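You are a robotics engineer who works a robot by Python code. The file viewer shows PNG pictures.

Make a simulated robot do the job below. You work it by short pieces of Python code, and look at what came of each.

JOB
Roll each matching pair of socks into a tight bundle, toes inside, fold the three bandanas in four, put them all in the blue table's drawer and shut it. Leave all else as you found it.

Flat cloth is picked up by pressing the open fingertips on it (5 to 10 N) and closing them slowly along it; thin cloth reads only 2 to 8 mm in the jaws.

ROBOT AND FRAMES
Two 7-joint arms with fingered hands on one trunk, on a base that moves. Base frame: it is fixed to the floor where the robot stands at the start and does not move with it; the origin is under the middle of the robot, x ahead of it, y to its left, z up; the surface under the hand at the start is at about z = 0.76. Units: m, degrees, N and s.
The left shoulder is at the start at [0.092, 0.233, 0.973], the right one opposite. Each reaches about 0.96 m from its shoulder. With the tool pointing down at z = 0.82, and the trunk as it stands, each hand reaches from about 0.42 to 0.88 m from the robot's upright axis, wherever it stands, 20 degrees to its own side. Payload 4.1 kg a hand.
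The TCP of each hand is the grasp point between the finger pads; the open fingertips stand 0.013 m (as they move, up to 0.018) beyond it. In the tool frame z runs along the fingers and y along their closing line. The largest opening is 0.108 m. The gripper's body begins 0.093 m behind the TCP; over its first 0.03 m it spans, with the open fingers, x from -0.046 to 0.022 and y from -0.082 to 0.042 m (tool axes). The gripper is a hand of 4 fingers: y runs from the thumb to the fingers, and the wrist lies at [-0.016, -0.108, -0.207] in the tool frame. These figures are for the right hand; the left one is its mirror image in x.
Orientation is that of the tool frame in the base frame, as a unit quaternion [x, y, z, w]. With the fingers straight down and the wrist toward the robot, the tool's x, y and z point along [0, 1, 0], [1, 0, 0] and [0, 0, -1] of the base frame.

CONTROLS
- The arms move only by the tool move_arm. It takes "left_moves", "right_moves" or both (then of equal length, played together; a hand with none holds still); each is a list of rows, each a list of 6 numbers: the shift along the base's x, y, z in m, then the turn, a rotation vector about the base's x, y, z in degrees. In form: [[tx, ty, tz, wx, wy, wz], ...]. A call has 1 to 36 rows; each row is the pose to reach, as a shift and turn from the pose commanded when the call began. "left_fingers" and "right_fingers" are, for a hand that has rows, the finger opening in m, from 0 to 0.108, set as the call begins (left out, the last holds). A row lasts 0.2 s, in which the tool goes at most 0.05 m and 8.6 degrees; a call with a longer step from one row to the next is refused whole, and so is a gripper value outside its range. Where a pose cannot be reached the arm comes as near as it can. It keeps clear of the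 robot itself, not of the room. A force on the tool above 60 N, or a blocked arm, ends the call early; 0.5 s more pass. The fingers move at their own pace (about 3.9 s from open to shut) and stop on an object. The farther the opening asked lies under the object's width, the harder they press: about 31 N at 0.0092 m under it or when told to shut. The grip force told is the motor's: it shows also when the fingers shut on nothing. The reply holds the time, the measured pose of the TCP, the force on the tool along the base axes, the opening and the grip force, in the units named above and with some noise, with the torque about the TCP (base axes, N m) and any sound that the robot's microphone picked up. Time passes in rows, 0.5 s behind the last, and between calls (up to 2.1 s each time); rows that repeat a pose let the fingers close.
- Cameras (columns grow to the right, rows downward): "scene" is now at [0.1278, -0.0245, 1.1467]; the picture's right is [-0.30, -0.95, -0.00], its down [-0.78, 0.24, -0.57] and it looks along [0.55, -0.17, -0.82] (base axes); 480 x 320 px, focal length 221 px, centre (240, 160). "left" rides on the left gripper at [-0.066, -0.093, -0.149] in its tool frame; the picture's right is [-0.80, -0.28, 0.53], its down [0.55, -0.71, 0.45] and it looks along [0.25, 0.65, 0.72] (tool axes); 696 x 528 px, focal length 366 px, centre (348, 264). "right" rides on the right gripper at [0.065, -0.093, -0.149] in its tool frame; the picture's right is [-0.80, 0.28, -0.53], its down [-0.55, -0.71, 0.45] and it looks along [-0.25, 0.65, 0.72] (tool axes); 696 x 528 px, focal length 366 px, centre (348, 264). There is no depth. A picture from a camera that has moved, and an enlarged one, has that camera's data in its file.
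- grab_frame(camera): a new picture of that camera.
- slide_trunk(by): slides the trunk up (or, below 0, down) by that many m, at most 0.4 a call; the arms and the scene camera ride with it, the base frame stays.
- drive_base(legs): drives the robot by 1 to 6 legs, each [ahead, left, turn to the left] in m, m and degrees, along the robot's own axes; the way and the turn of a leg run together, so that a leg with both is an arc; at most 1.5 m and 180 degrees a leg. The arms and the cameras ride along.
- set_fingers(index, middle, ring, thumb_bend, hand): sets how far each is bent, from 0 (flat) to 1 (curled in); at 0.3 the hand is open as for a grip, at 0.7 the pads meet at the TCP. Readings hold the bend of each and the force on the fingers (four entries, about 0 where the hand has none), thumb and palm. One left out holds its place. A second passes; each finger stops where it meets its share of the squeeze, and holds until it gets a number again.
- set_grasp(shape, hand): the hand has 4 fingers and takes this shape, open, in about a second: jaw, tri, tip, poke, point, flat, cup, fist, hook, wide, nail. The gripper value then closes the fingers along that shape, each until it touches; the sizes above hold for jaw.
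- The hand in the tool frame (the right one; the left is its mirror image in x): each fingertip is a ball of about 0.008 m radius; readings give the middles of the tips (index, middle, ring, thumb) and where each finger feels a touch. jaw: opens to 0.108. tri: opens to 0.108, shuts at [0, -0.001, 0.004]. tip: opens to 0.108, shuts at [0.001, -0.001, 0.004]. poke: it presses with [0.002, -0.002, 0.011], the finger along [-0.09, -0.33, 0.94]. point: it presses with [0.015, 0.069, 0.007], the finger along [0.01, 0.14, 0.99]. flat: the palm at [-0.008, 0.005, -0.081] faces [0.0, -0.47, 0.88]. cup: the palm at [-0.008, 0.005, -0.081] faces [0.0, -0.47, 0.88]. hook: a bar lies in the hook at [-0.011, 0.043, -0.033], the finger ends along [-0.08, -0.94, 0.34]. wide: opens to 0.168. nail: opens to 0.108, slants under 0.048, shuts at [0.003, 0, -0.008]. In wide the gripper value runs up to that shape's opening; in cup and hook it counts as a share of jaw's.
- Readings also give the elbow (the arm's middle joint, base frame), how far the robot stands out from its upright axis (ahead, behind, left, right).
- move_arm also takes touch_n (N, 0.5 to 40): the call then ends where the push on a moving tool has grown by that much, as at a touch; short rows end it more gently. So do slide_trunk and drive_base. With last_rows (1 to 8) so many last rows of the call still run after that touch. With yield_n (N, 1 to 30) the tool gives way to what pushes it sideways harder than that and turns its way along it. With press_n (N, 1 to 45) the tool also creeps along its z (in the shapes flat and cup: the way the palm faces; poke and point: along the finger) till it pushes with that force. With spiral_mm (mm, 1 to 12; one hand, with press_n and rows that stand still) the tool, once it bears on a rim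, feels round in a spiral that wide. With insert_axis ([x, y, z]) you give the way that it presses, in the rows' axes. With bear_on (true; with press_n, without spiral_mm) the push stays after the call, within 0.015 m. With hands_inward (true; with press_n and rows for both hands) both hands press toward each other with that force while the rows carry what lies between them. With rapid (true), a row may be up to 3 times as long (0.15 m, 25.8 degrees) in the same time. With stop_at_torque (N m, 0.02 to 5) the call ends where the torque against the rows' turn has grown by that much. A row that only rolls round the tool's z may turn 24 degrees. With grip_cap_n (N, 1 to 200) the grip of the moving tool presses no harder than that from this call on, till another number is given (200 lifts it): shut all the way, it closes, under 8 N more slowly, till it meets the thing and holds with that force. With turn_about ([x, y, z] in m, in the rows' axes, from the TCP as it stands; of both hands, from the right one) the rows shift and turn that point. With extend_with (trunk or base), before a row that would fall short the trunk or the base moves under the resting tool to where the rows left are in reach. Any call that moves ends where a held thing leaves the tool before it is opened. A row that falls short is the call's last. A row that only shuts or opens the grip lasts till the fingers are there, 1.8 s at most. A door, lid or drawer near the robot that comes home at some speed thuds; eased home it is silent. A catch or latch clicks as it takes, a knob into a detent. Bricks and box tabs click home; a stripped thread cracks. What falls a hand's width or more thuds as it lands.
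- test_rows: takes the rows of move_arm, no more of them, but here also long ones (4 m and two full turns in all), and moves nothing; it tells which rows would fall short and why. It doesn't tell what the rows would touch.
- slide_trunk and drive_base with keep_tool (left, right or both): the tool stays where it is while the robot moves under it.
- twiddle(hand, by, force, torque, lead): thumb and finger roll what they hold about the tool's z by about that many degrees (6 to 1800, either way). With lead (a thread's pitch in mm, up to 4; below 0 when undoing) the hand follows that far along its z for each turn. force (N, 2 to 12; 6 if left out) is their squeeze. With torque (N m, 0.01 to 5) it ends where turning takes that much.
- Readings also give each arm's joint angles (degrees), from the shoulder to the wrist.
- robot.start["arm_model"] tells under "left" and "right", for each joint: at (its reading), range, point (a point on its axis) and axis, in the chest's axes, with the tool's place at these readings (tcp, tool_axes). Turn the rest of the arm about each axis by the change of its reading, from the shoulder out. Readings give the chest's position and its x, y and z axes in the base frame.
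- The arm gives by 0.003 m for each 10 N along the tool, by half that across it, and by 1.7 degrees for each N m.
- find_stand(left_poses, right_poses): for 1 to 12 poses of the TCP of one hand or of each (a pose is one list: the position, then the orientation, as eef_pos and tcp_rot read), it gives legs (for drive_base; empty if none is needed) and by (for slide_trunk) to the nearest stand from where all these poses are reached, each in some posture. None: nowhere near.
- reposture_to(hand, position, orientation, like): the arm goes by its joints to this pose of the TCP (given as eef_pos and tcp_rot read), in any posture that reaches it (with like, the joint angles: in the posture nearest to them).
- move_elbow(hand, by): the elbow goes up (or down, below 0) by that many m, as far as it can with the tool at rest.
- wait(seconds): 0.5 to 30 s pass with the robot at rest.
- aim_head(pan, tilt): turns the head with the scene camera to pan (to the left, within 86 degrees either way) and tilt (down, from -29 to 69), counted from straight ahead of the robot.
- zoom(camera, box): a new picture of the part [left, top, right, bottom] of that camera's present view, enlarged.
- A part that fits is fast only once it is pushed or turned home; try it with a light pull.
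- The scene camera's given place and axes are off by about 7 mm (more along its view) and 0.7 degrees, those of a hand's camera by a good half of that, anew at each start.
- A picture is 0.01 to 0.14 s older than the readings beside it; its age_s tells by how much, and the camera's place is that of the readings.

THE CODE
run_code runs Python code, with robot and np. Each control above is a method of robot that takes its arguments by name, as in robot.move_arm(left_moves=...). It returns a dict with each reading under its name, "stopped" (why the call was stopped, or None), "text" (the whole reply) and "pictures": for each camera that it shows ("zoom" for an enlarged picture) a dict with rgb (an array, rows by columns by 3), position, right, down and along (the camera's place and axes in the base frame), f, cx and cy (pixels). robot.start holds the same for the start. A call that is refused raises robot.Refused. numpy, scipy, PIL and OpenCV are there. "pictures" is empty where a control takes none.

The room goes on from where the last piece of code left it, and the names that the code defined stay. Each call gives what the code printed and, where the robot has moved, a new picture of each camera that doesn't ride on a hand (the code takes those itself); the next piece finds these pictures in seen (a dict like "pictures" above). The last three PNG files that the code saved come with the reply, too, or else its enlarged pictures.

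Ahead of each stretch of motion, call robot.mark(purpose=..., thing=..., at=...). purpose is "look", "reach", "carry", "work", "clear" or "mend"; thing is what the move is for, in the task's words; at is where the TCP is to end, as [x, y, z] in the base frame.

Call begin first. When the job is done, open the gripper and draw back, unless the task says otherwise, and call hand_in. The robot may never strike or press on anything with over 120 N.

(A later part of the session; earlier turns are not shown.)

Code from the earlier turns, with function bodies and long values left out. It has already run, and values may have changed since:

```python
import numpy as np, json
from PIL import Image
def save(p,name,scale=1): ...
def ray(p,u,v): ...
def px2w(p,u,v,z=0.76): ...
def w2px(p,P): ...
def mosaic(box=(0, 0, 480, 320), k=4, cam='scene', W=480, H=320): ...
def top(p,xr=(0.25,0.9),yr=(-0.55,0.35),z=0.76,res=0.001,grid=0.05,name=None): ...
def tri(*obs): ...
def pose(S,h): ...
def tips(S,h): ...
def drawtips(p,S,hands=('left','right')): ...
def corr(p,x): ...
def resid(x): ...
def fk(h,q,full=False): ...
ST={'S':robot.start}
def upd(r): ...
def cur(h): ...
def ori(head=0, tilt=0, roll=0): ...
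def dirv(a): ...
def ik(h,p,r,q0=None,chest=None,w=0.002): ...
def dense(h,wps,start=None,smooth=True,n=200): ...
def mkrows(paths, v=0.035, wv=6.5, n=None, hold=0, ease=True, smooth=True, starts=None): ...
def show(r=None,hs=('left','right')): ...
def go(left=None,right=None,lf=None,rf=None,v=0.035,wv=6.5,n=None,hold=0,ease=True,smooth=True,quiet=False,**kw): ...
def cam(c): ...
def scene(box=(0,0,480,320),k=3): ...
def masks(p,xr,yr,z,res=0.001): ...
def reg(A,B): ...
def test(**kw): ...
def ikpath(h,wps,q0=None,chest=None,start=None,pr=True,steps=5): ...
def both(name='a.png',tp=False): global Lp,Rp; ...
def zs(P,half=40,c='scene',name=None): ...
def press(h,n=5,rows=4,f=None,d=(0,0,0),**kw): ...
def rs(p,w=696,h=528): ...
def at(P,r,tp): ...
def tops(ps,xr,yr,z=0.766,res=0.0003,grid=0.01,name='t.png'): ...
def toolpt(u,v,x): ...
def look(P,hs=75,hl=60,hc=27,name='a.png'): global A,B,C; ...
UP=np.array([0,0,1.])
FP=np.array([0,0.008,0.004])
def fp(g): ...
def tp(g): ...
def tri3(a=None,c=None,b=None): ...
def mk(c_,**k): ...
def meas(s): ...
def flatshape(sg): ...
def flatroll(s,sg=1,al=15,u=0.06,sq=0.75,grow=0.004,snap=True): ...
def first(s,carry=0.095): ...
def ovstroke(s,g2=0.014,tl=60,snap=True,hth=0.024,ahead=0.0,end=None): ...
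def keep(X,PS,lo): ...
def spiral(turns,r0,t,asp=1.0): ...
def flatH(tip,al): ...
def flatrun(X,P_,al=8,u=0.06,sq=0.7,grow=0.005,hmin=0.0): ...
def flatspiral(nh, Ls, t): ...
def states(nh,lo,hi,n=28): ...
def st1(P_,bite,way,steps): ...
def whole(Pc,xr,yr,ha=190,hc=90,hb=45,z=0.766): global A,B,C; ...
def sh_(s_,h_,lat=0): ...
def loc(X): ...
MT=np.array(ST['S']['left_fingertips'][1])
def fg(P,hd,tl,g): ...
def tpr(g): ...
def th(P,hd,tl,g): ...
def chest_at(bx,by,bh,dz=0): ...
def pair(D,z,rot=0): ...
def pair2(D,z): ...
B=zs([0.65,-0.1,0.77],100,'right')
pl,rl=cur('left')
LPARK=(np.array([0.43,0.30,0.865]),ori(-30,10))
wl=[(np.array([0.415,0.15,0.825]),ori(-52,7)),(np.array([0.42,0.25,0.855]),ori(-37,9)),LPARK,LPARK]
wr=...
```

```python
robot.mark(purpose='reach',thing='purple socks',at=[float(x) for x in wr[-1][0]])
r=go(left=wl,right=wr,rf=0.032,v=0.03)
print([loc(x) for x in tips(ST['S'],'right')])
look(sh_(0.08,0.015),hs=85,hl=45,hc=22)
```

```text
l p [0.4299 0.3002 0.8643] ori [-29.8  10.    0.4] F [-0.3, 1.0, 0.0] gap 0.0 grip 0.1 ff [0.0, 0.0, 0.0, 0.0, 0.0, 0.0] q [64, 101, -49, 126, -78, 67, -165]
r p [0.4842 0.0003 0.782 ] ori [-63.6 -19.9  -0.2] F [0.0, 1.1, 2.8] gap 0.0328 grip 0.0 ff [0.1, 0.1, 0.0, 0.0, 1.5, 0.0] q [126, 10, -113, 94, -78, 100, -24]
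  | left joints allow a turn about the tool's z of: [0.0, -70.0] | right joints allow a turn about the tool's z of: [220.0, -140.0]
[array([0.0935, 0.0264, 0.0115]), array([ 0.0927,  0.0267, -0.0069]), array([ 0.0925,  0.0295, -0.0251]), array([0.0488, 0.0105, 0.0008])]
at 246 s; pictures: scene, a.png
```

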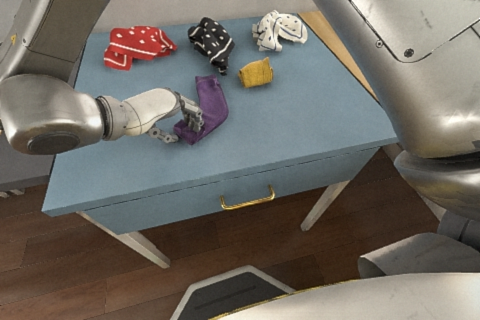

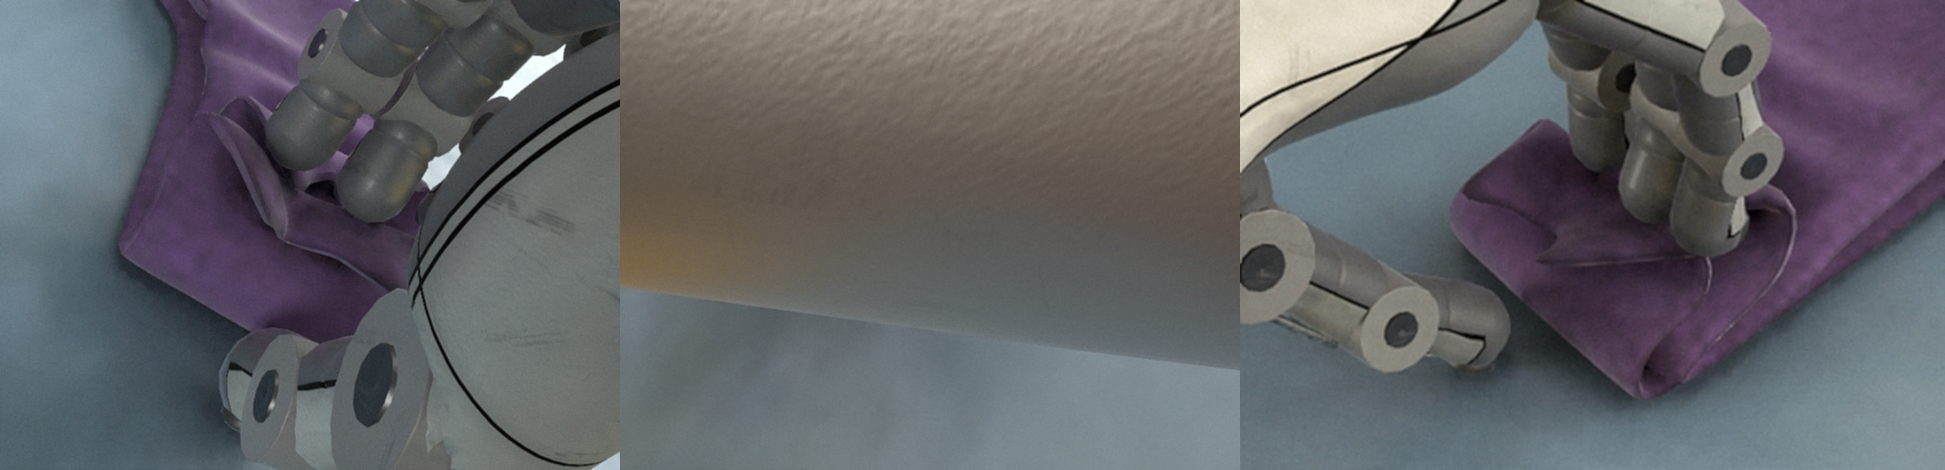

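```python
wr=[th(sh_(0.056,0.0105),-64,-19,0.020),th(sh_(0.064,0.0105),-64,-19,0.009),th(sh_(0.071,0.0105),-64,-19,0.001)]
robot.mark(purpose='reach',thing='purple socks',at=[float(x) for x in wr[-1][0]])
r=go(right=wr,rf=0.0,n=6,ease=False,hold=2,grip_cap_n=12)
print([loc(x) for x in tips(ST['S'],'right')])
look(sh_(0.08,0.015),hs=85,hl=45,hc=22)
```

```text
r p [ 0.4865 -0.0062  0.7783] ori [-64.2 -18.8   0.1] F [-0.8, 4.4, 5.8] gap 0.0 grip 11.4 ff [0.1, 0.1, 0.0, 0.0, 2.0, 0.1] q [125, 12, -113, 95, -78, 98, -23]
  | right joints allow a turn about the tool's z of: [220.0, -140.0]
[array([0.0837, 0.0153, 0.0111]), array([ 0.0823,  0.0146, -0.008 ]), array([ 0.0769,  0.0177, -0.0249]), array([0.0686, 0.0106, 0.0032])]
at 249 s; pictures: scene, a.png
```

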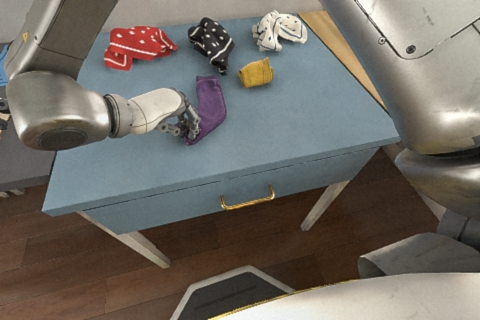

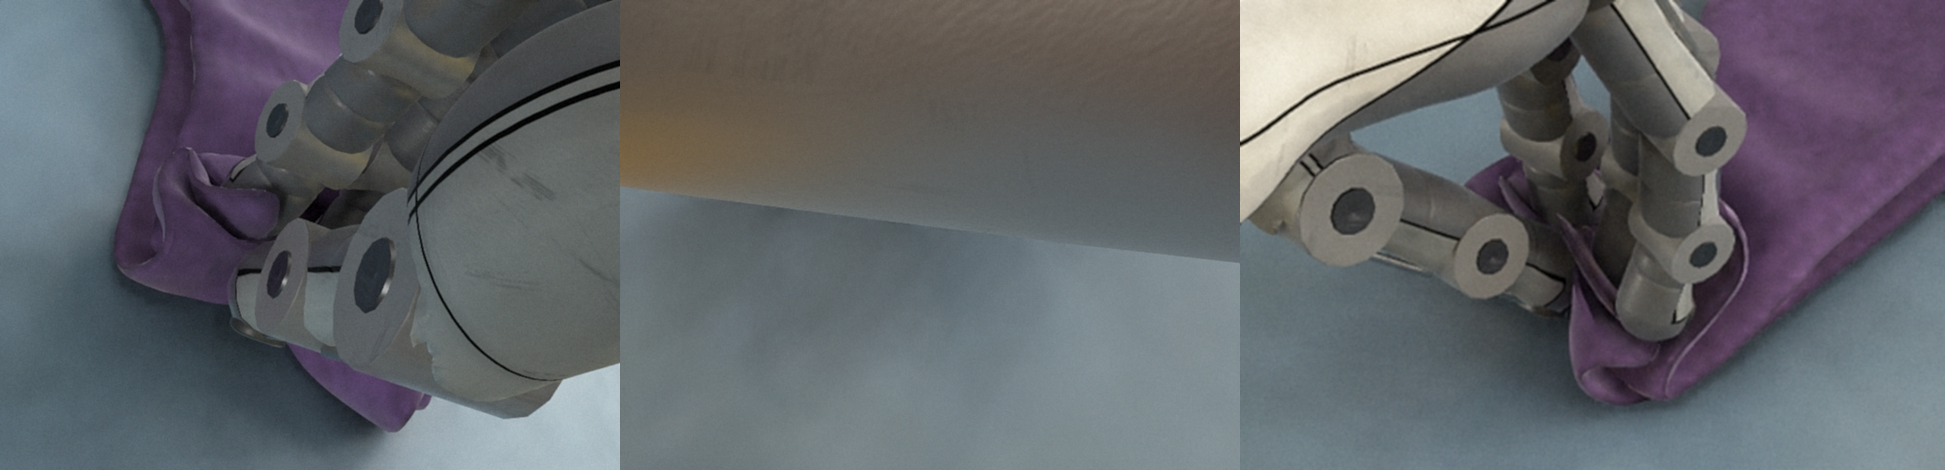

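```python
wr=[at(sh_(0.087,0.031,0.001),ori(-63,0),FP),at(sh_(0.103,0.042,0.003),ori(-59,24),FP),at(sh_(0.124,0.040,0.006),ori(-54,45),FP),at(sh_(0.140,0.026,0.009),ori(-51,58),FP)]
t=test(right=wr)
if 'every row' in t['text']:
    robot.mark(purpose='work',thing='purple socks',at=[float(x) for x in wr[-1][0]])
    r=go(right=wr,v=0.02)
    look(sh_(0.12,0.018),hs=90,hl=42,hc=22)
```

```text
every row is in reach
right fingertips at the last pose, as now bent (base frame): [[0.527, -0.053, 0.786], [0.51, -0.065, 0.786], [0.499, -0.077, 0.792], [0.516, -0.054, 0.798]]
r p [ 0.5202 -0.0604  0.7925] ori [-51.   57.8   0.1] F [-1.7, 4.6, 0.4] gap 0.0 grip 12.7 ff [0.1, 0.0, 0.1, 0.1, 0.1, 0.0] q [92, 57, -92, 95, -57, 71, -82]
  | right joints allow a turn about the tool's z of: [300.0, -90.0]
at 253 s; pictures: scene, a.png
```

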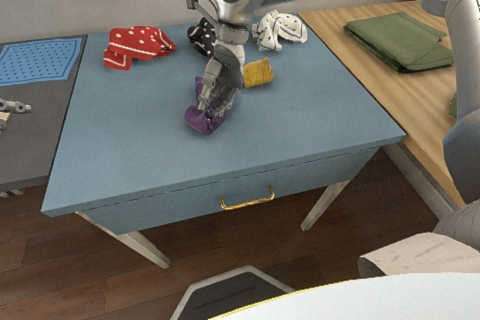

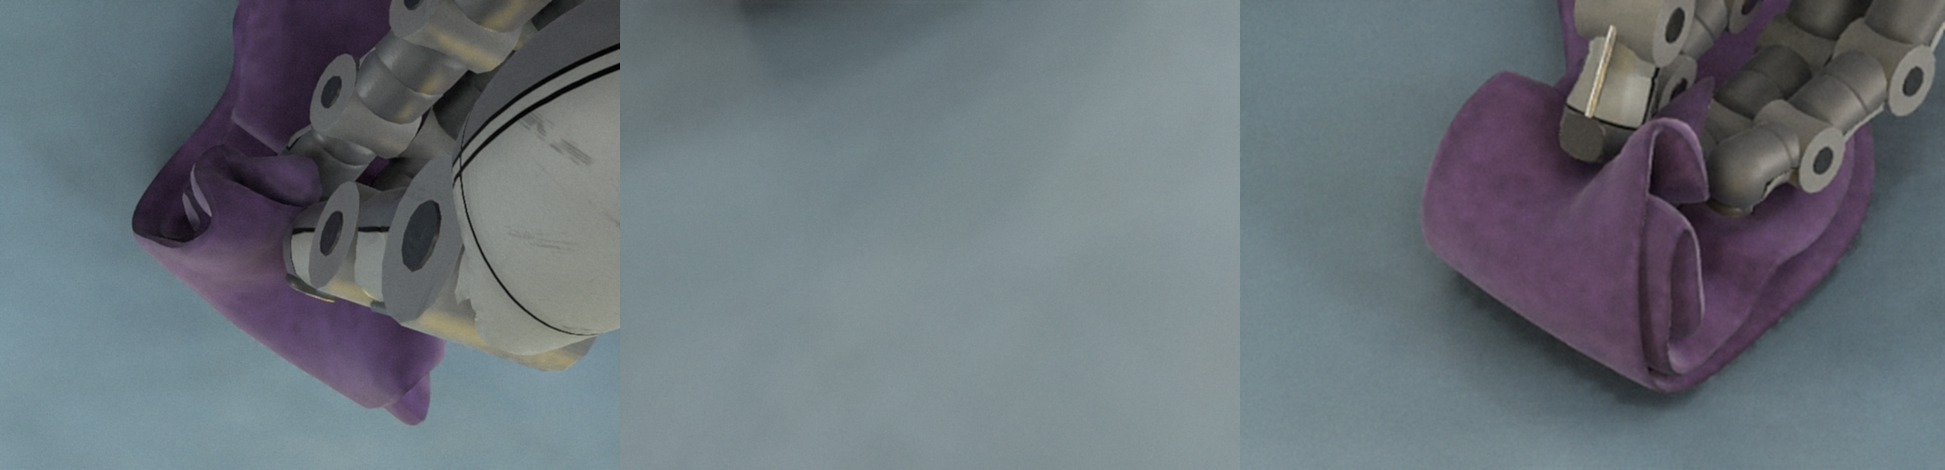

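```python
for nm,kw in dict(foldL=dict(a=(133,222),b=(1424,215)),ridgeL=dict(a=(200,165),b=(1500,72)),ridgeR=dict(a=(415,425),b=(1660,120)),foldR=dict(a=(370,407),b=(1655,388))).items():
    X,e=tri3(**kw); print(nm,loc(X),e)
print(loc(px2w(B,(1665-1240)*480/705,392*320/470,0.763)),loc(px2w(B,(1435-1240)*480/705,255*320/470,0.768)))
print([loc(x) for x in tips(ST['S'],'right')])
Lp=cam('left'); Rp=cam('right'); Sp=scene((120,40,300,180))
Image.fromarray(np.hstack([rs(Rp,620,470),rs(Lp,620,470),rs(Sp,705,470)])).save('a.png')
tops([Rp,Lp,Sp],(0.44,0.70),(-0.18,0.04),z=0.766,res=0.0004,grid=0.02)
```

```text
foldL [0.0957 0.0197 0.0279] [0.0006, 0.0006]
ridgeL [0.1246 0.0374 0.0351] [0.0005, 0.0005]
ridgeR [ 0.1275  0.0602 -0.021 ] [0.0004, 0.0004]
foldR [ 0.1012  0.0203 -0.0443] [0.0012, 0.0012]
[ 0.1109  0.003  -0.0341] [0.0959 0.008  0.0269]
[array([0.1365, 0.0264, 0.0172]), array([ 0.1397,  0.0274, -0.0014]), array([ 0.1459,  0.0322, -0.0178]), array([0.1318, 0.0381, 0.0079])]
at 253 s; pictures: a.png, t.png
```

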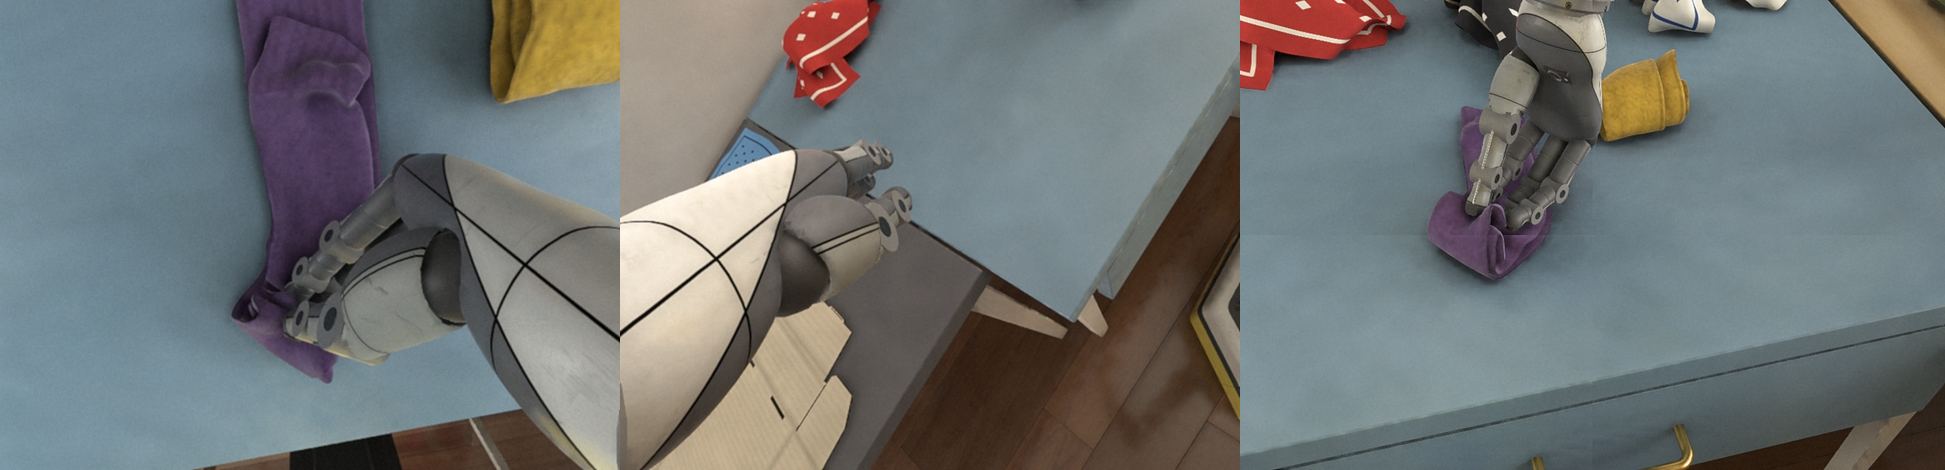

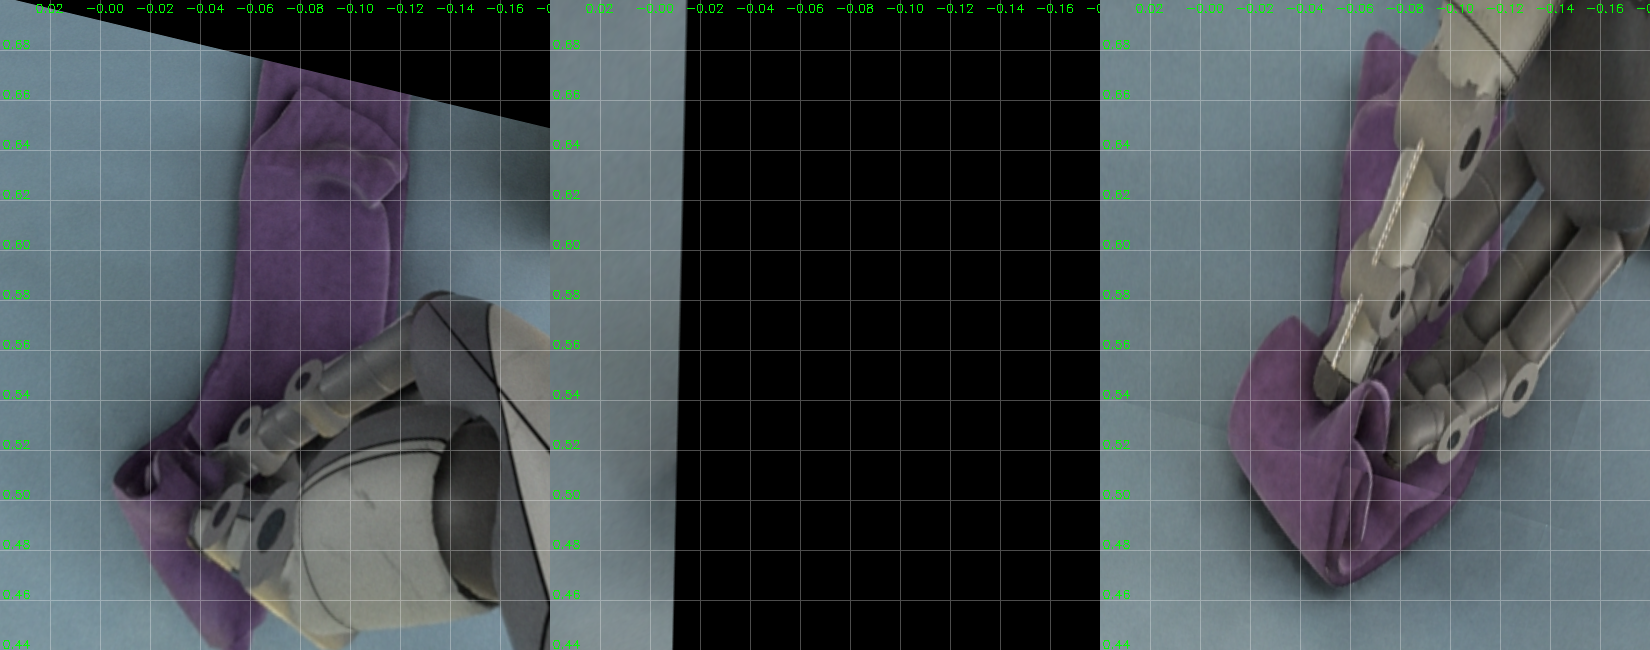

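```python
O=sh_(0.102,0,-0.003); HD=-51; d=dirv(HD); print(O)
T=tips(ST['S'],'right'); print([loc(x) for x in T])
ts,thh,tl_=loc(T[3])
def seq(h,wps,f=None,**kw):
    p0,r0=cur(h)
    rows=[list(np.array(p)-p0)+list((r*r0.inv()).as_rotvec(degrees=True)) for p,r in wps]
    a={h+'_moves':rows}
    if f is not None: a[h+'_fingers']=f
    r=upd(robot.move_arm(**a,**kw)); show(r,(h,)); return r
def release_rows(s_t,lat,h_end,tl0=58,hd=None,ds=0.008,h0=0.039,gmax=0.034):
    hd=HD if hd is None else hd
    # per row: gap, tilt, thumb ds, thumb h
    g=np.minimum(np.arange(1,13)*0.0055,gmax)
    tl=np.array([tl0,tl0-1,tl0-5,tl0-11,tl0-18,tl0-26,tl0-34,tl0-42,tl0-50,tl0-57,tl0-62,tl0-65])
    hf=np.array([0,0,0,0,0,0,0,0,0,0,0,0])+0.0
    out=[]
    for i in range(12):
        sp=0.016+g[i]; hmin=0.022+sp*np.sin(np.radians(tl[i]))
        hh=max(hmin,h0+(h_end-h0)*min(1,(i+1)/11))
        out.append(th(sh_(s_t+ds*min(1,(i+1)/9),hh,lat),hd,tl[i],g[i]))
        print(i,round(g[i],4),tl[i],'thumb',round(s_t+ds*min(1,(i+1)/9),4),round(hh,4),'finger',loc(out[-1][0]+out[-1][1].apply(fp(g[i]))))
    return out
wr=release_rows(ts,tl_-0.002,0.023)
```

```text
[ 0.493 -0.031  0.76 ]
[array([0.0381, 0.0264, 0.0119]), array([ 0.0371,  0.0274, -0.007 ]), array([ 0.0394,  0.0322, -0.0243]), array([0.0315, 0.0381, 0.0039])]
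0 0.0055 58 thumb 0.0324 0.0402 finger [0.0429 0.0215 0.0039]
1 0.011 57 thumb 0.0333 0.0446 finger [0.0471 0.0215 0.0039]
2 0.0165 53 thumb 0.0342 0.048 finger [0.0529 0.0214 0.0039]
3 0.022 47 thumb 0.0351 0.0498 finger [0.0602 0.0213 0.0039]
4 0.0275 40 thumb 0.0359 0.05 finger [0.0686 0.0212 0.0039]
5 0.033 32 thumb 0.0368 0.048 finger [0.0779 0.0212 0.0039]
6 0.034 24 thumb 0.0377 0.0423 finger [0.083  0.0211 0.0039]
7 0.034 16 thumb 0.0386 0.0358 finger [0.0864 0.021  0.0039]
8 0.034 8 thumb 0.0395 0.029 finger [0.0889 0.021  0.0039]
9 0.034 1 thumb 0.0395 0.0245 finger [0.0895 0.0226 0.0039]
10 0.034 -4 thumb 0.0395 0.023 finger [0.0894 0.0255 0.0039]
11 0.034 -7 thumb 0.0395 0.023 finger [0.0892 0.0281 0.0039]
at 253 s; pictures: none, as the robot has not moved
```

```python
def release_rows(s_t,lat,h_end,tl0=58,hd=None,ds=0.005,h0=0.038,gmax=0.034,hf=0.020,tl1=-8,pr=True):
    hd=HD if hd is None else hd
    tl=[tl0-2,tl0-8]
    while tl[-1]>tl1: tl.append(max(tl1,tl[-1]-8))
    N=len(tl); g=np.minimum(np.arange(1,N+1)*0.0055,gmax); out=[]
    for i in range(N):
        sp=0.016+g[i]; hmin=hf+sp*np.sin(np.radians(tl[i]))
        hh=max(hmin,h0+(h_end-h0)*min(1,(i+1)/(N-1)))
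        ss=s_t+ds*max(0,(i-3)/(N-4))
        out.append(th(sh_(ss,hh,lat),hd,tl[i],g[i]))
        if pr: print(i,round(g[i],4),tl[i],'thumb',round(ss,4),round(hh,4),'finger',loc(out[-1][0]+out[-1][1].apply(fp(g[i]))))
    return out
wr=release_rows(ts-0.001,tl_-0.003,0.024)
robot.mark(purpose='work',thing='purple socks',at=[float(x) for x in wr[-1][0]])
r=seq('right',wr,f=0.034)
print([loc(x) for x in tips(ST['S'],'right')])
look(sh_(0.035,0.015),hs=100,hl=42,hc=22)
```

```text
0 0.0055 56 thumb 0.0305 0.0378 finger [0.0417 0.0194 0.0029]
1 0.011 50 thumb 0.0305 0.0407 finger [0.0471 0.0194 0.0029]
2 0.0165 42 thumb 0.0305 0.0417 finger [0.054  0.0193 0.0029]
3 0.022 34 thumb 0.0305 0.0412 finger [0.0614 0.0192 0.0029]
4 0.0275 26 thumb 0.0313 0.0391 finger [0.07   0.0191 0.0029]
5 0.033 18 thumb 0.0322 0.0351 finger [0.0785 0.019  0.0029]
6 0.034 10 thumb 0.033 0.0287 finger [0.0821 0.019  0.0029]
7 0.034 2 thumb 0.0338 0.0256 finger [0.0838 0.0228 0.0029]
8 0.034 -6 thumb 0.0347 0.024 finger [0.0845 0.0282 0.0029]
9 0.034 -8 thumb 0.0355 0.024 finger [0.0852 0.03   0.0029]
r p [ 0.5334 -0.0753  0.7905] ori [-51.  -8.  -0.] F [1.1, 2.3, -0.6] gap 0.0356 grip 0.1 ff [0.0, 0.0, 0.0, 0.0, 0.0, 0.0] q [120, 33, -109, 107, -93, 90, -38]
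  | right joints allow a turn about the tool's z of: [250.0, -100.0]
[array([0.0849, 0.0303, 0.0122]), array([ 0.0852,  0.0296, -0.0067]), array([ 0.0838,  0.0339, -0.0243]), array([0.0336, 0.0234, 0.0014])]
at 255 s; pictures: scene, a.png
```

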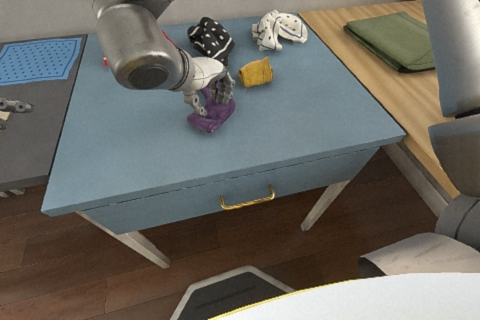

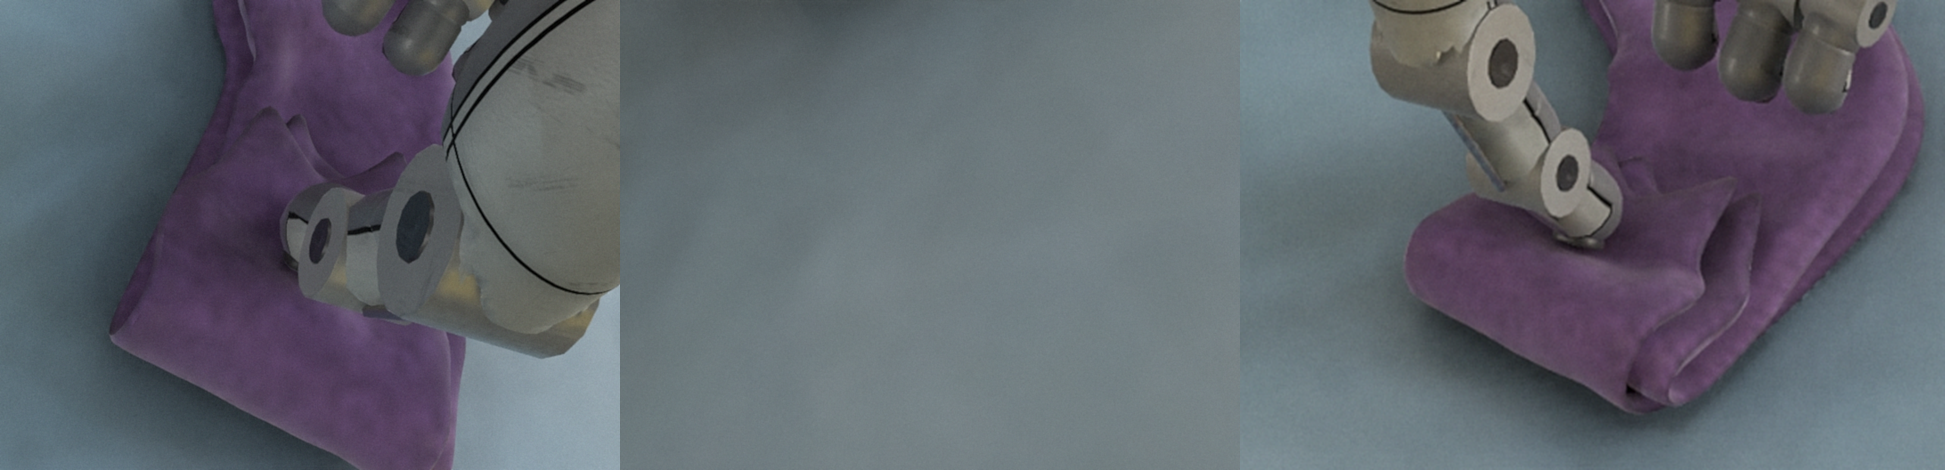

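```python
for nm,kw in dict(foldL=dict(a=(110,333),b=(1405,262)),tipR=dict(a=(402,155),b=(1757,197)),tipL=dict(a=(297,116),b=(1640,158))).items():
    X,e=tri3(**kw); print(nm,loc(X),e)
print(loc(px2w(B,(1637-1240)*480/705,412*320/470,0.763)),loc(px2w(B,(1410-1240)*480/705,285*320/470,0.768)))
Rp=zs(sh_(0.04,0.01),170,'right'); Sp=zs(sh_(0.04,0.01),36)
tops([Rp,Sp],(0.44,0.64),(-0.16,0.02),z=0.768,res=0.0003,grid=0.02)
```

```text
foldL [0.0044 0.0129 0.0296] [0.0022, 0.0022]
tipR [ 0.0678  0.0113 -0.0198] [0.0002, 0.0002]
tipL [0.0621 0.0113 0.0094] [0.0006, 0.0006]
[ 0.008   0.003  -0.0324] [0.0054 0.008  0.0282]
at 255 s; pictures: t.png
```

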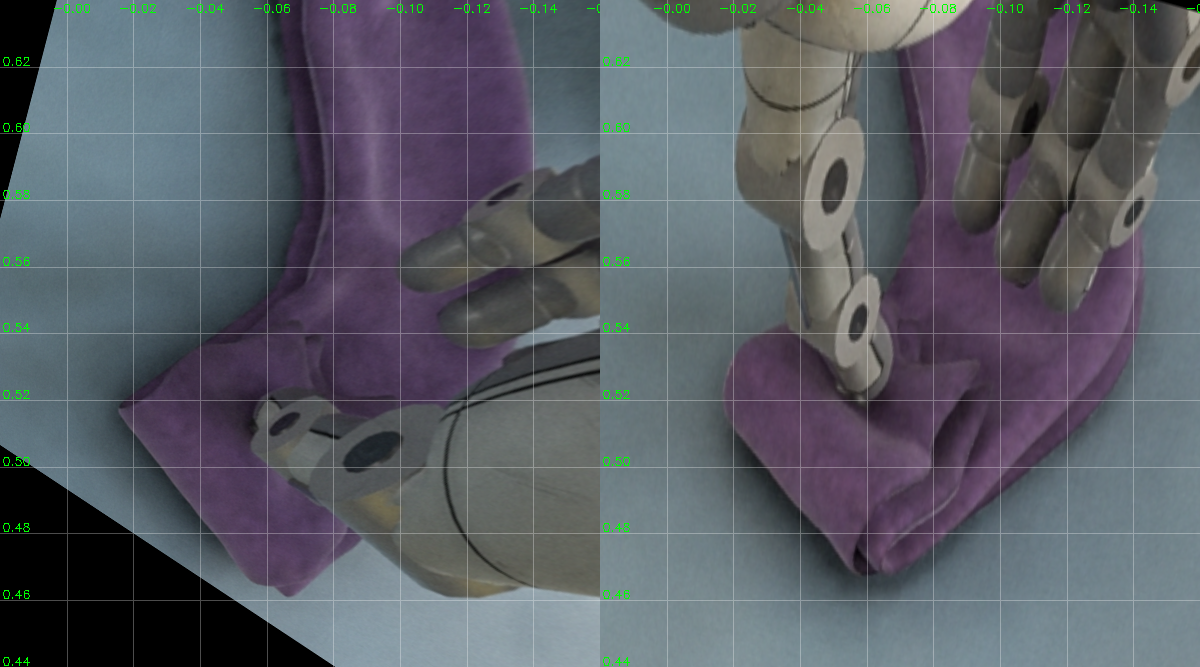

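```python
O=sh_(0.004,0,-0.003)
wr=[th(sh_(0.027,0.036,0.003),-51,-11,0.032),th(sh_(0.0,0.040,0.002),-51,-18,0.03),th(sh_(-0.014,0.028,0.002),-51,-22,0.03),th(sh_(-0.013,0.0108,0.002),-51,-24,0.03)]
robot.mark(purpose='reach',thing='purple socks',at=[float(x) for x in wr[-1][0]])
r=go(right=wr,rf=0.03,v=0.012,ease=False)
print([loc(x) for x in tips(ST['S'],'right')])
look(sh_(0.025,0.015),hs=100,hl=42,hc=22)
```

```text
r p [ 0.5    -0.0395  0.783 ] ori [-51.1 -24.1   0. ] F [-0.5, 3.3, 2.0] gap 0.0311 grip 0.1 ff [0.0, 0.0, 0.0, 0.0, 1.8, 0.0] q [126, 15, -113, 106, -90, 98, -25]
  | right joints allow a turn about the tool's z of: [230.0, -120.0]
[array([0.0299, 0.0292, 0.012 ]), array([ 0.0284,  0.0284, -0.0069]), array([ 0.0273,  0.0324, -0.0246]), array([-0.013 ,  0.0111,  0.0012])]
at 258 s; pictures: scene, a.png
```

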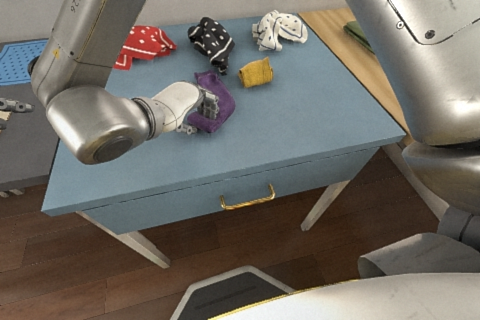

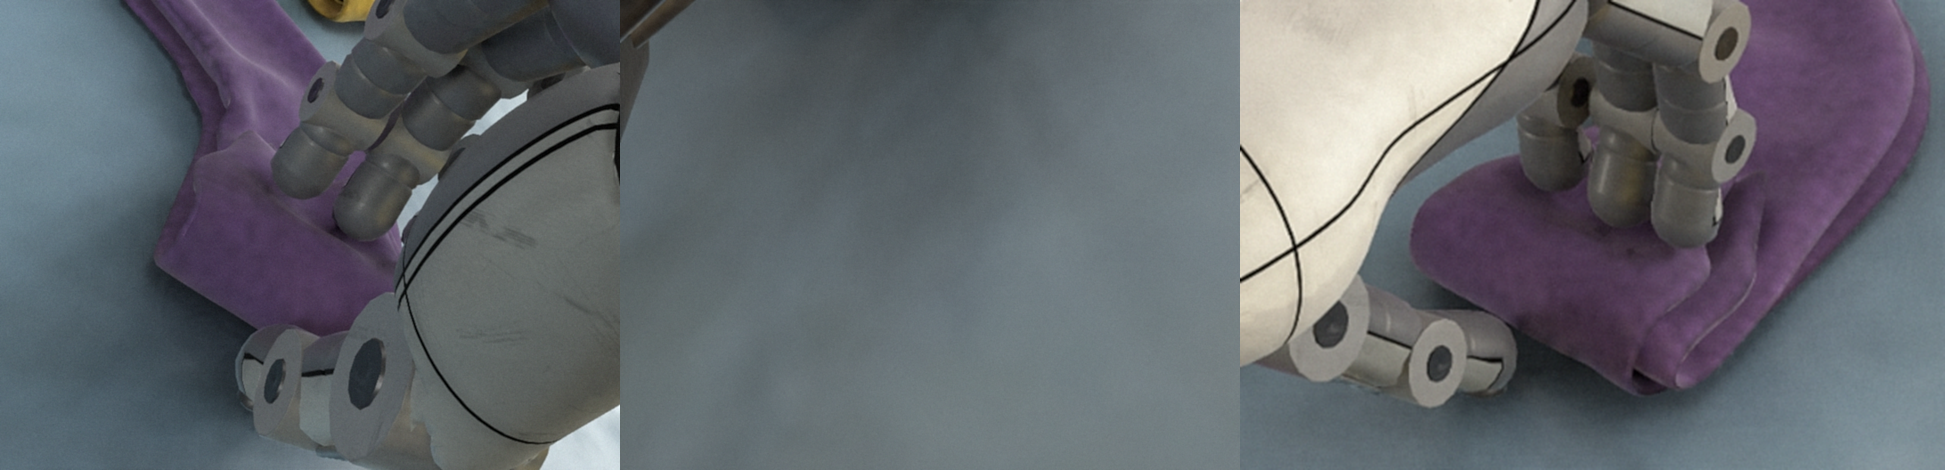

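```python
wr=[th(sh_(-0.004,0.011,0.002),-51,-22,0.019),th(sh_(0.005,0.011,0.002),-51,-21,0.009),th(sh_(0.013,0.011,0.002),-51,-20,0.001)]
robot.mark(purpose='reach',thing='purple socks',at=[float(x) for x in wr[-1][0]])
r=go(right=wr,rf=0.0,n=6,ease=False,hold=1,grip_cap_n=12)
print([loc(x) for x in tips(ST['S'],'right')])
look(sh_(0.025,0.015),hs=100,hl=42,hc=22,name='a0.png')
wr=[at(sh_(0.029,0.027,0.003),ori(-50,0),FP),at(sh_(0.038,0.034,0.004),ori(-47,24),FP),at(sh_(0.053,0.033,0.006),ori(-43,45),FP),at(sh_(0.066,0.026,0.008),ori(-40,58),FP)]
robot.mark(purpose='work',thing='purple socks',at=[float(x) for x in wr[-1][0]])
r=go(right=wr,v=0.02)
print([loc(x) for x in tips(ST['S'],'right')])
look(sh_(0.05,0.018),hs=100,hl=42,hc=22)
```

```text
r p [ 0.5088 -0.0479  0.7797] ori [-51.1 -20.    0.3] F [-2.5, 4.0, 10.4] gap 0.0 grip 11.5 ff [0.0, 0.0, 0.0, 0.0, 7.8, 0.0] q [124, 19, -113, 106, -92, 95, -27]
  | right joints allow a turn about the tool's z of: [230.0, -110.0]
[array([0.0249, 0.0166, 0.0133]), array([ 0.0259,  0.0154, -0.0052]), array([ 0.0204,  0.0186, -0.0232]), array([0.0094, 0.0105, 0.0049])]
r p [ 0.5409 -0.0828  0.7918] ori [-40.1  58.3  -0.2] F [-1.7, 3.5, -1.6] gap 0.0 grip 11.8 ff [0.1, 0.0, 0.0, 0.0, 0.0, 0.0] q [92, 55, -94, 86, -55, 78, -99]
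  | right joints allow a turn about the tool's z of: [80.0, -80.0]
[array([0.0629, 0.0255, 0.0158]), array([ 0.0652,  0.025 , -0.0017]), array([ 0.0721,  0.0306, -0.0199]), array([0.0566, 0.0388, 0.0054])]
at 264 s; pictures: scene, a0.png, a.png
```

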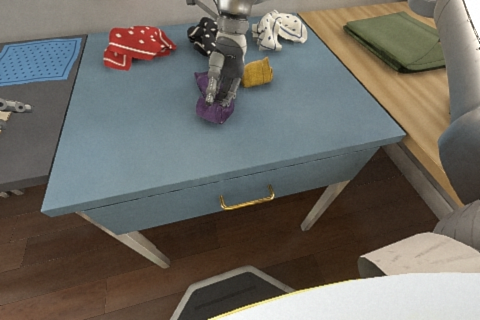

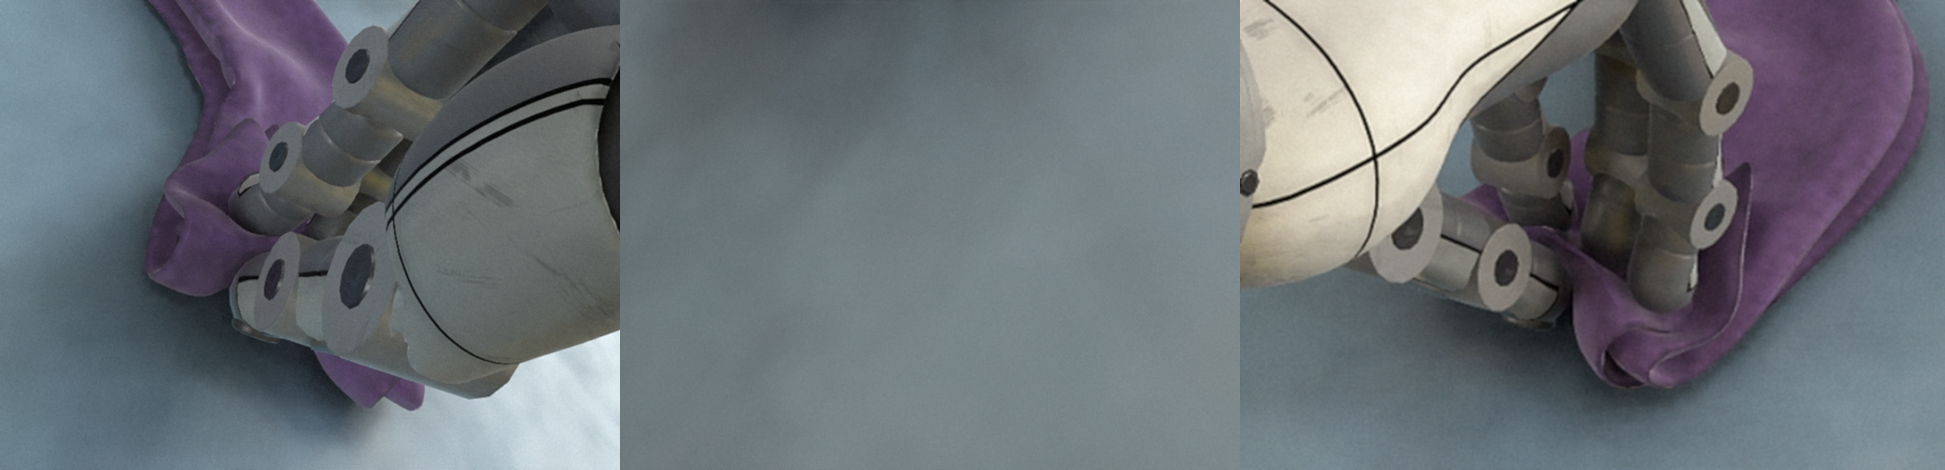

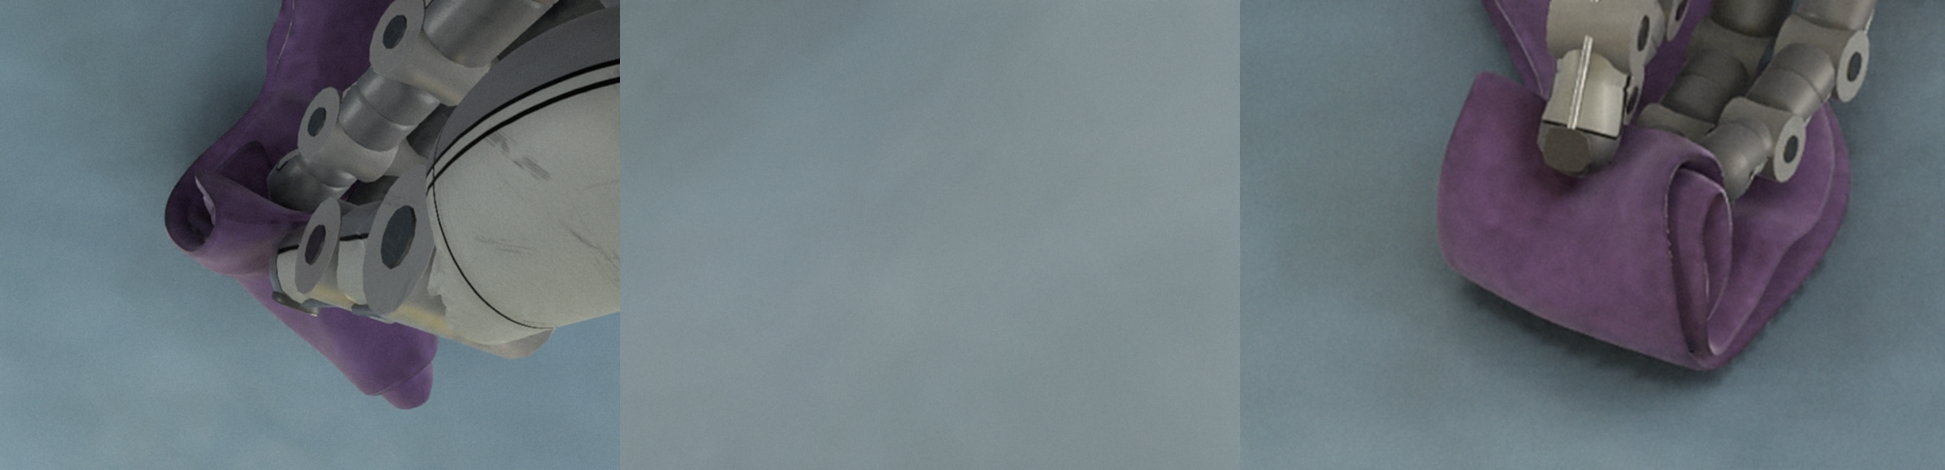

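```python
for nm,kw in dict(foldL=dict(a=(165,225),b=(1440,240)),ridgeL=dict(a=(197,178),b=(1480,72)),ridgeR=dict(a=(405,405),b=(1693,155))).items():
    X,e=tri3(**kw); print(nm,loc(X),e)
fr=px2w(B,(1705-1240)*480/705,370*320/470,0.763); fl=px2w(B,(1450-1240)*480/705,272*320/470,0.770); print(loc(fr),loc(fl),fr,fl)
Rp=zs(sh_(0.06,0.01),200,'right'); Sp=zs(sh_(0.07,0.01),36)
tops([Rp,Sp],(0.46,0.68),(-0.18,0.0),z=0.766,res=0.0003,grid=0.02)
A2=zs(sh_(0.05,0.018,0.02),45,'right'); B2=zs(sh_(0.05,0.02,-0.03),12)
Image.fromarray(np.hstack([rs(A2,696,528),rs(B2,792,528)])).save('a.png')
```

```text
foldL [0.0283 0.0194 0.0256] [0.0004, 0.0004]
ridgeL [0.0558 0.0419 0.0359] [0.0024, 0.0024]
ridgeR [ 0.0525  0.0524 -0.0276] [0.0009, 0.0009]
[ 0.0425  0.003  -0.0357] [0.0289 0.01   0.0244] [ 0.4922 -0.0915  0.763 ] [ 0.5304 -0.043   0.77  ]
at 266 s; pictures: t.png, a.png
```

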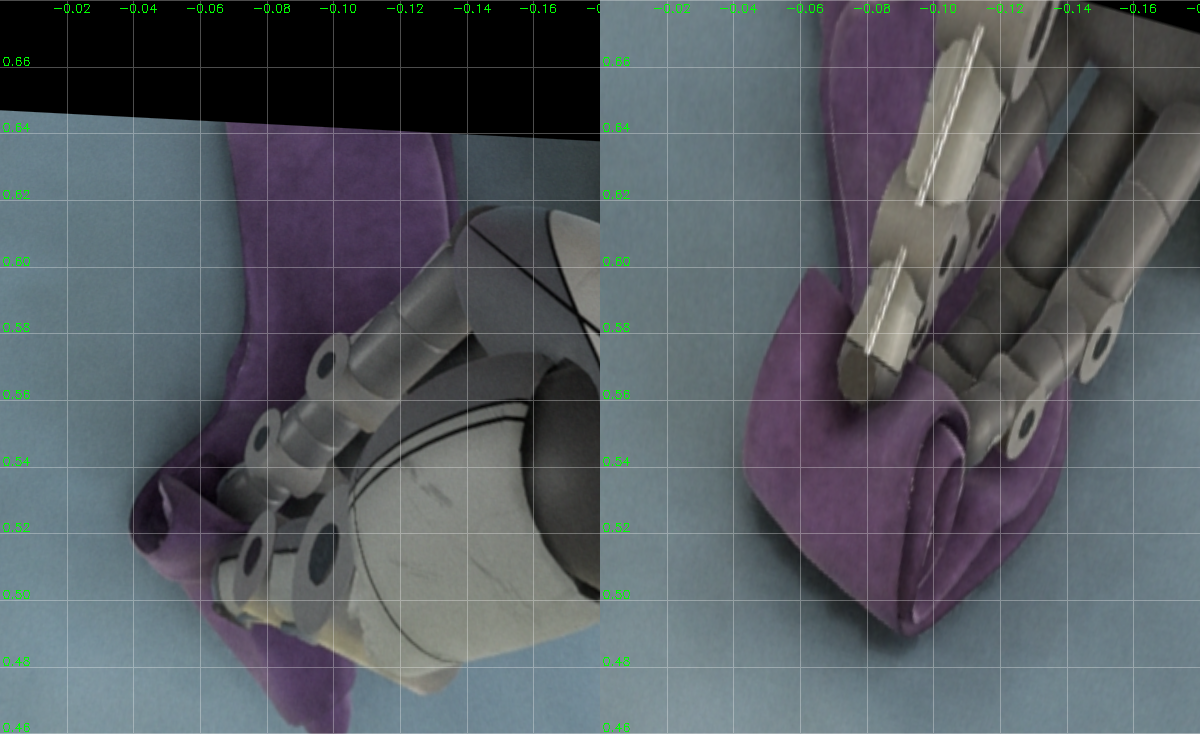

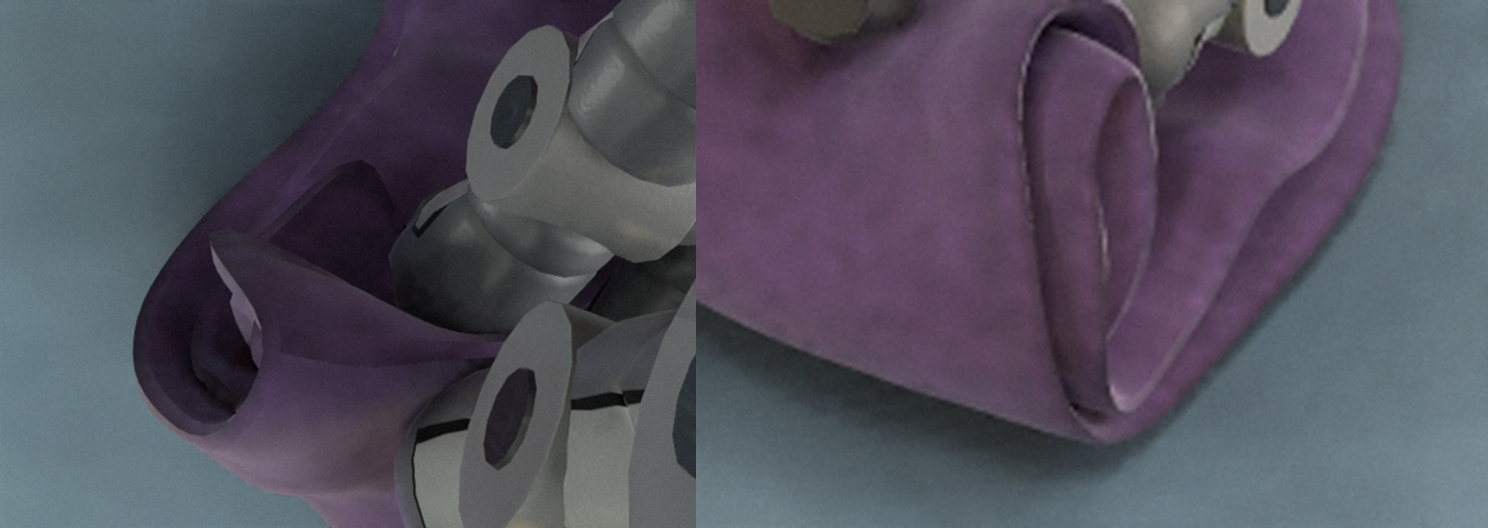

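```python
O=np.array([0.511,-0.067,0.760]); HD=-39; d=dirv(HD)
T=tips(ST['S'],'right'); print([loc(x) for x in T]); ts,thh,tl_=loc(T[3])
wr=release_rows(ts+0.001,tl_-0.003,0.022,ds=0.003,gmax=0.030,hf=0.021)
robot.mark(purpose='work',thing='purple socks',at=[float(x) for x in wr[-1][0]])
r=seq('right',wr,f=0.030)
print([loc(x) for x in tips(ST['S'],'right')])
look(sh_(0.03,0.015),hs=100,hl=42,hc=22)
```

```text
[array([0.0315, 0.0255, 0.0153]), array([ 0.0301,  0.025 , -0.0023]), array([ 0.033 ,  0.0306, -0.0216]), array([0.0231, 0.0388, 0.0064])]
0 0.0055 56 thumb 0.0241 0.0388 finger [0.0353 0.0204 0.0054]
1 0.011 50 thumb 0.0241 0.0417 finger [0.0407 0.0204 0.0054]
2 0.0165 42 thumb 0.0241 0.0427 finger [0.0476 0.0203 0.0054]
3 0.022 34 thumb 0.0241 0.0422 finger [0.055  0.0202 0.0054]
4 0.0275 26 thumb 0.0246 0.0401 finger [0.0633 0.0201 0.0054]
5 0.03 18 thumb 0.0251 0.0352 finger [0.0685 0.02   0.0054]
6 0.03 10 thumb 0.0256 0.029 finger [0.0707 0.02   0.0054]
7 0.03 2 thumb 0.0261 0.0238 finger [0.072  0.0212 0.0054]
8 0.03 -6 thumb 0.0266 0.022 finger [0.0725 0.0258 0.0054]
9 0.03 -8 thumb 0.0271 0.022 finger [0.0728 0.0274 0.0054]
r p [ 0.5521 -0.0942  0.7882] ori [-39.   -8.1  -0.1] F [0.4, 1.3, -0.9] gap 0.0281 grip 0.0 ff [0.1, 0.0, 0.0, 0.0, 0.0, 0.0] q [120, 38, -110, 111, -102, 84, -46]
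  | right joints allow a turn about the tool's z of: [260.0, -80.0]
[array([0.0717, 0.0258, 0.0127]), array([ 0.0723,  0.0279, -0.0046]), array([ 0.0722,  0.0316, -0.0239]), array([0.0273, 0.0221, 0.0036])]
at 268 s; pictures: scene, a.png
```

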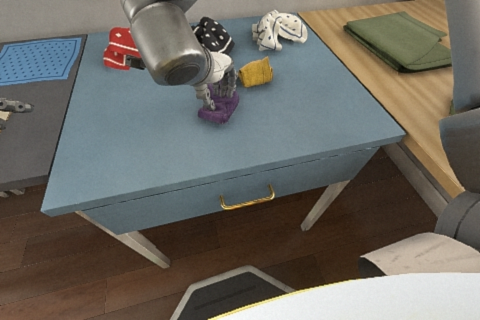

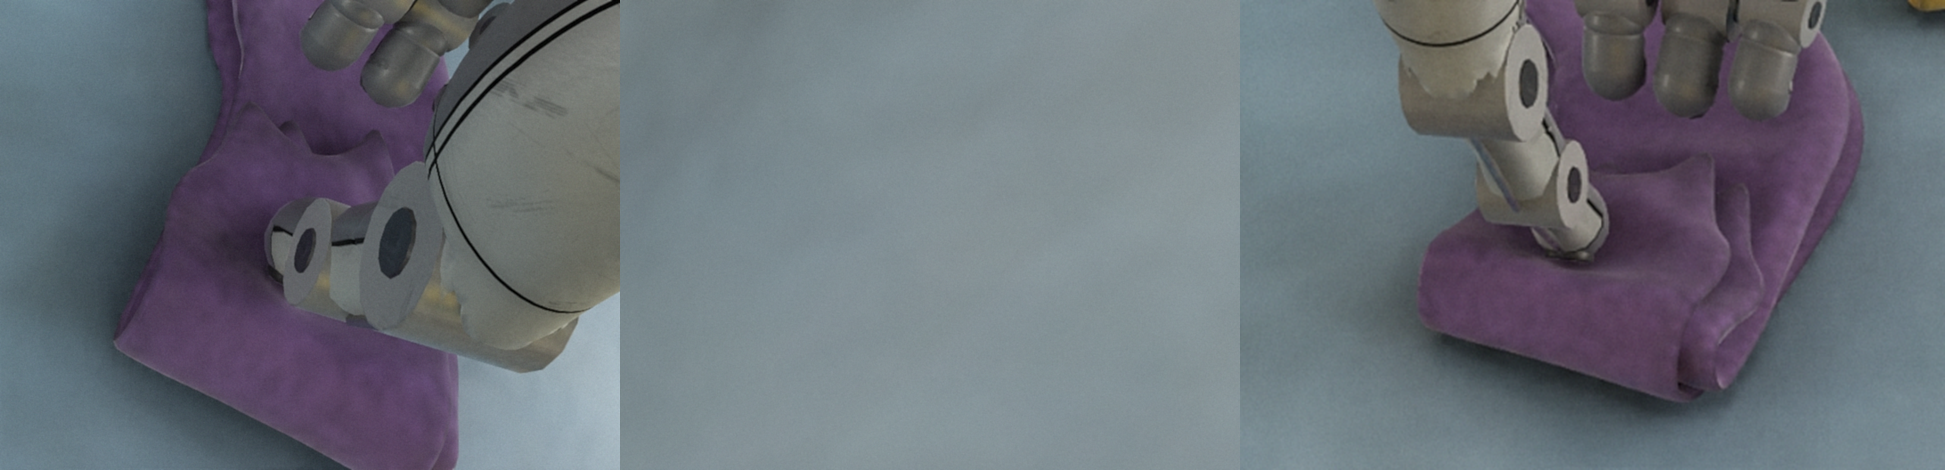

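```python
Rp=zs(sh_(0.06,0.01),230,'right'); Sp=zs(sh_(0.08,0.01),42)
tops([Rp,Sp],(0.46,0.74),(-0.22,0.0),z=0.766,res=0.0004,grid=0.02)
Image.fromarray(np.hstack([rs(Rp,696,528),rs(Sp,792,528)])).save('a.png')
```

```text
at 268 s; pictures: t.png, a.png
```

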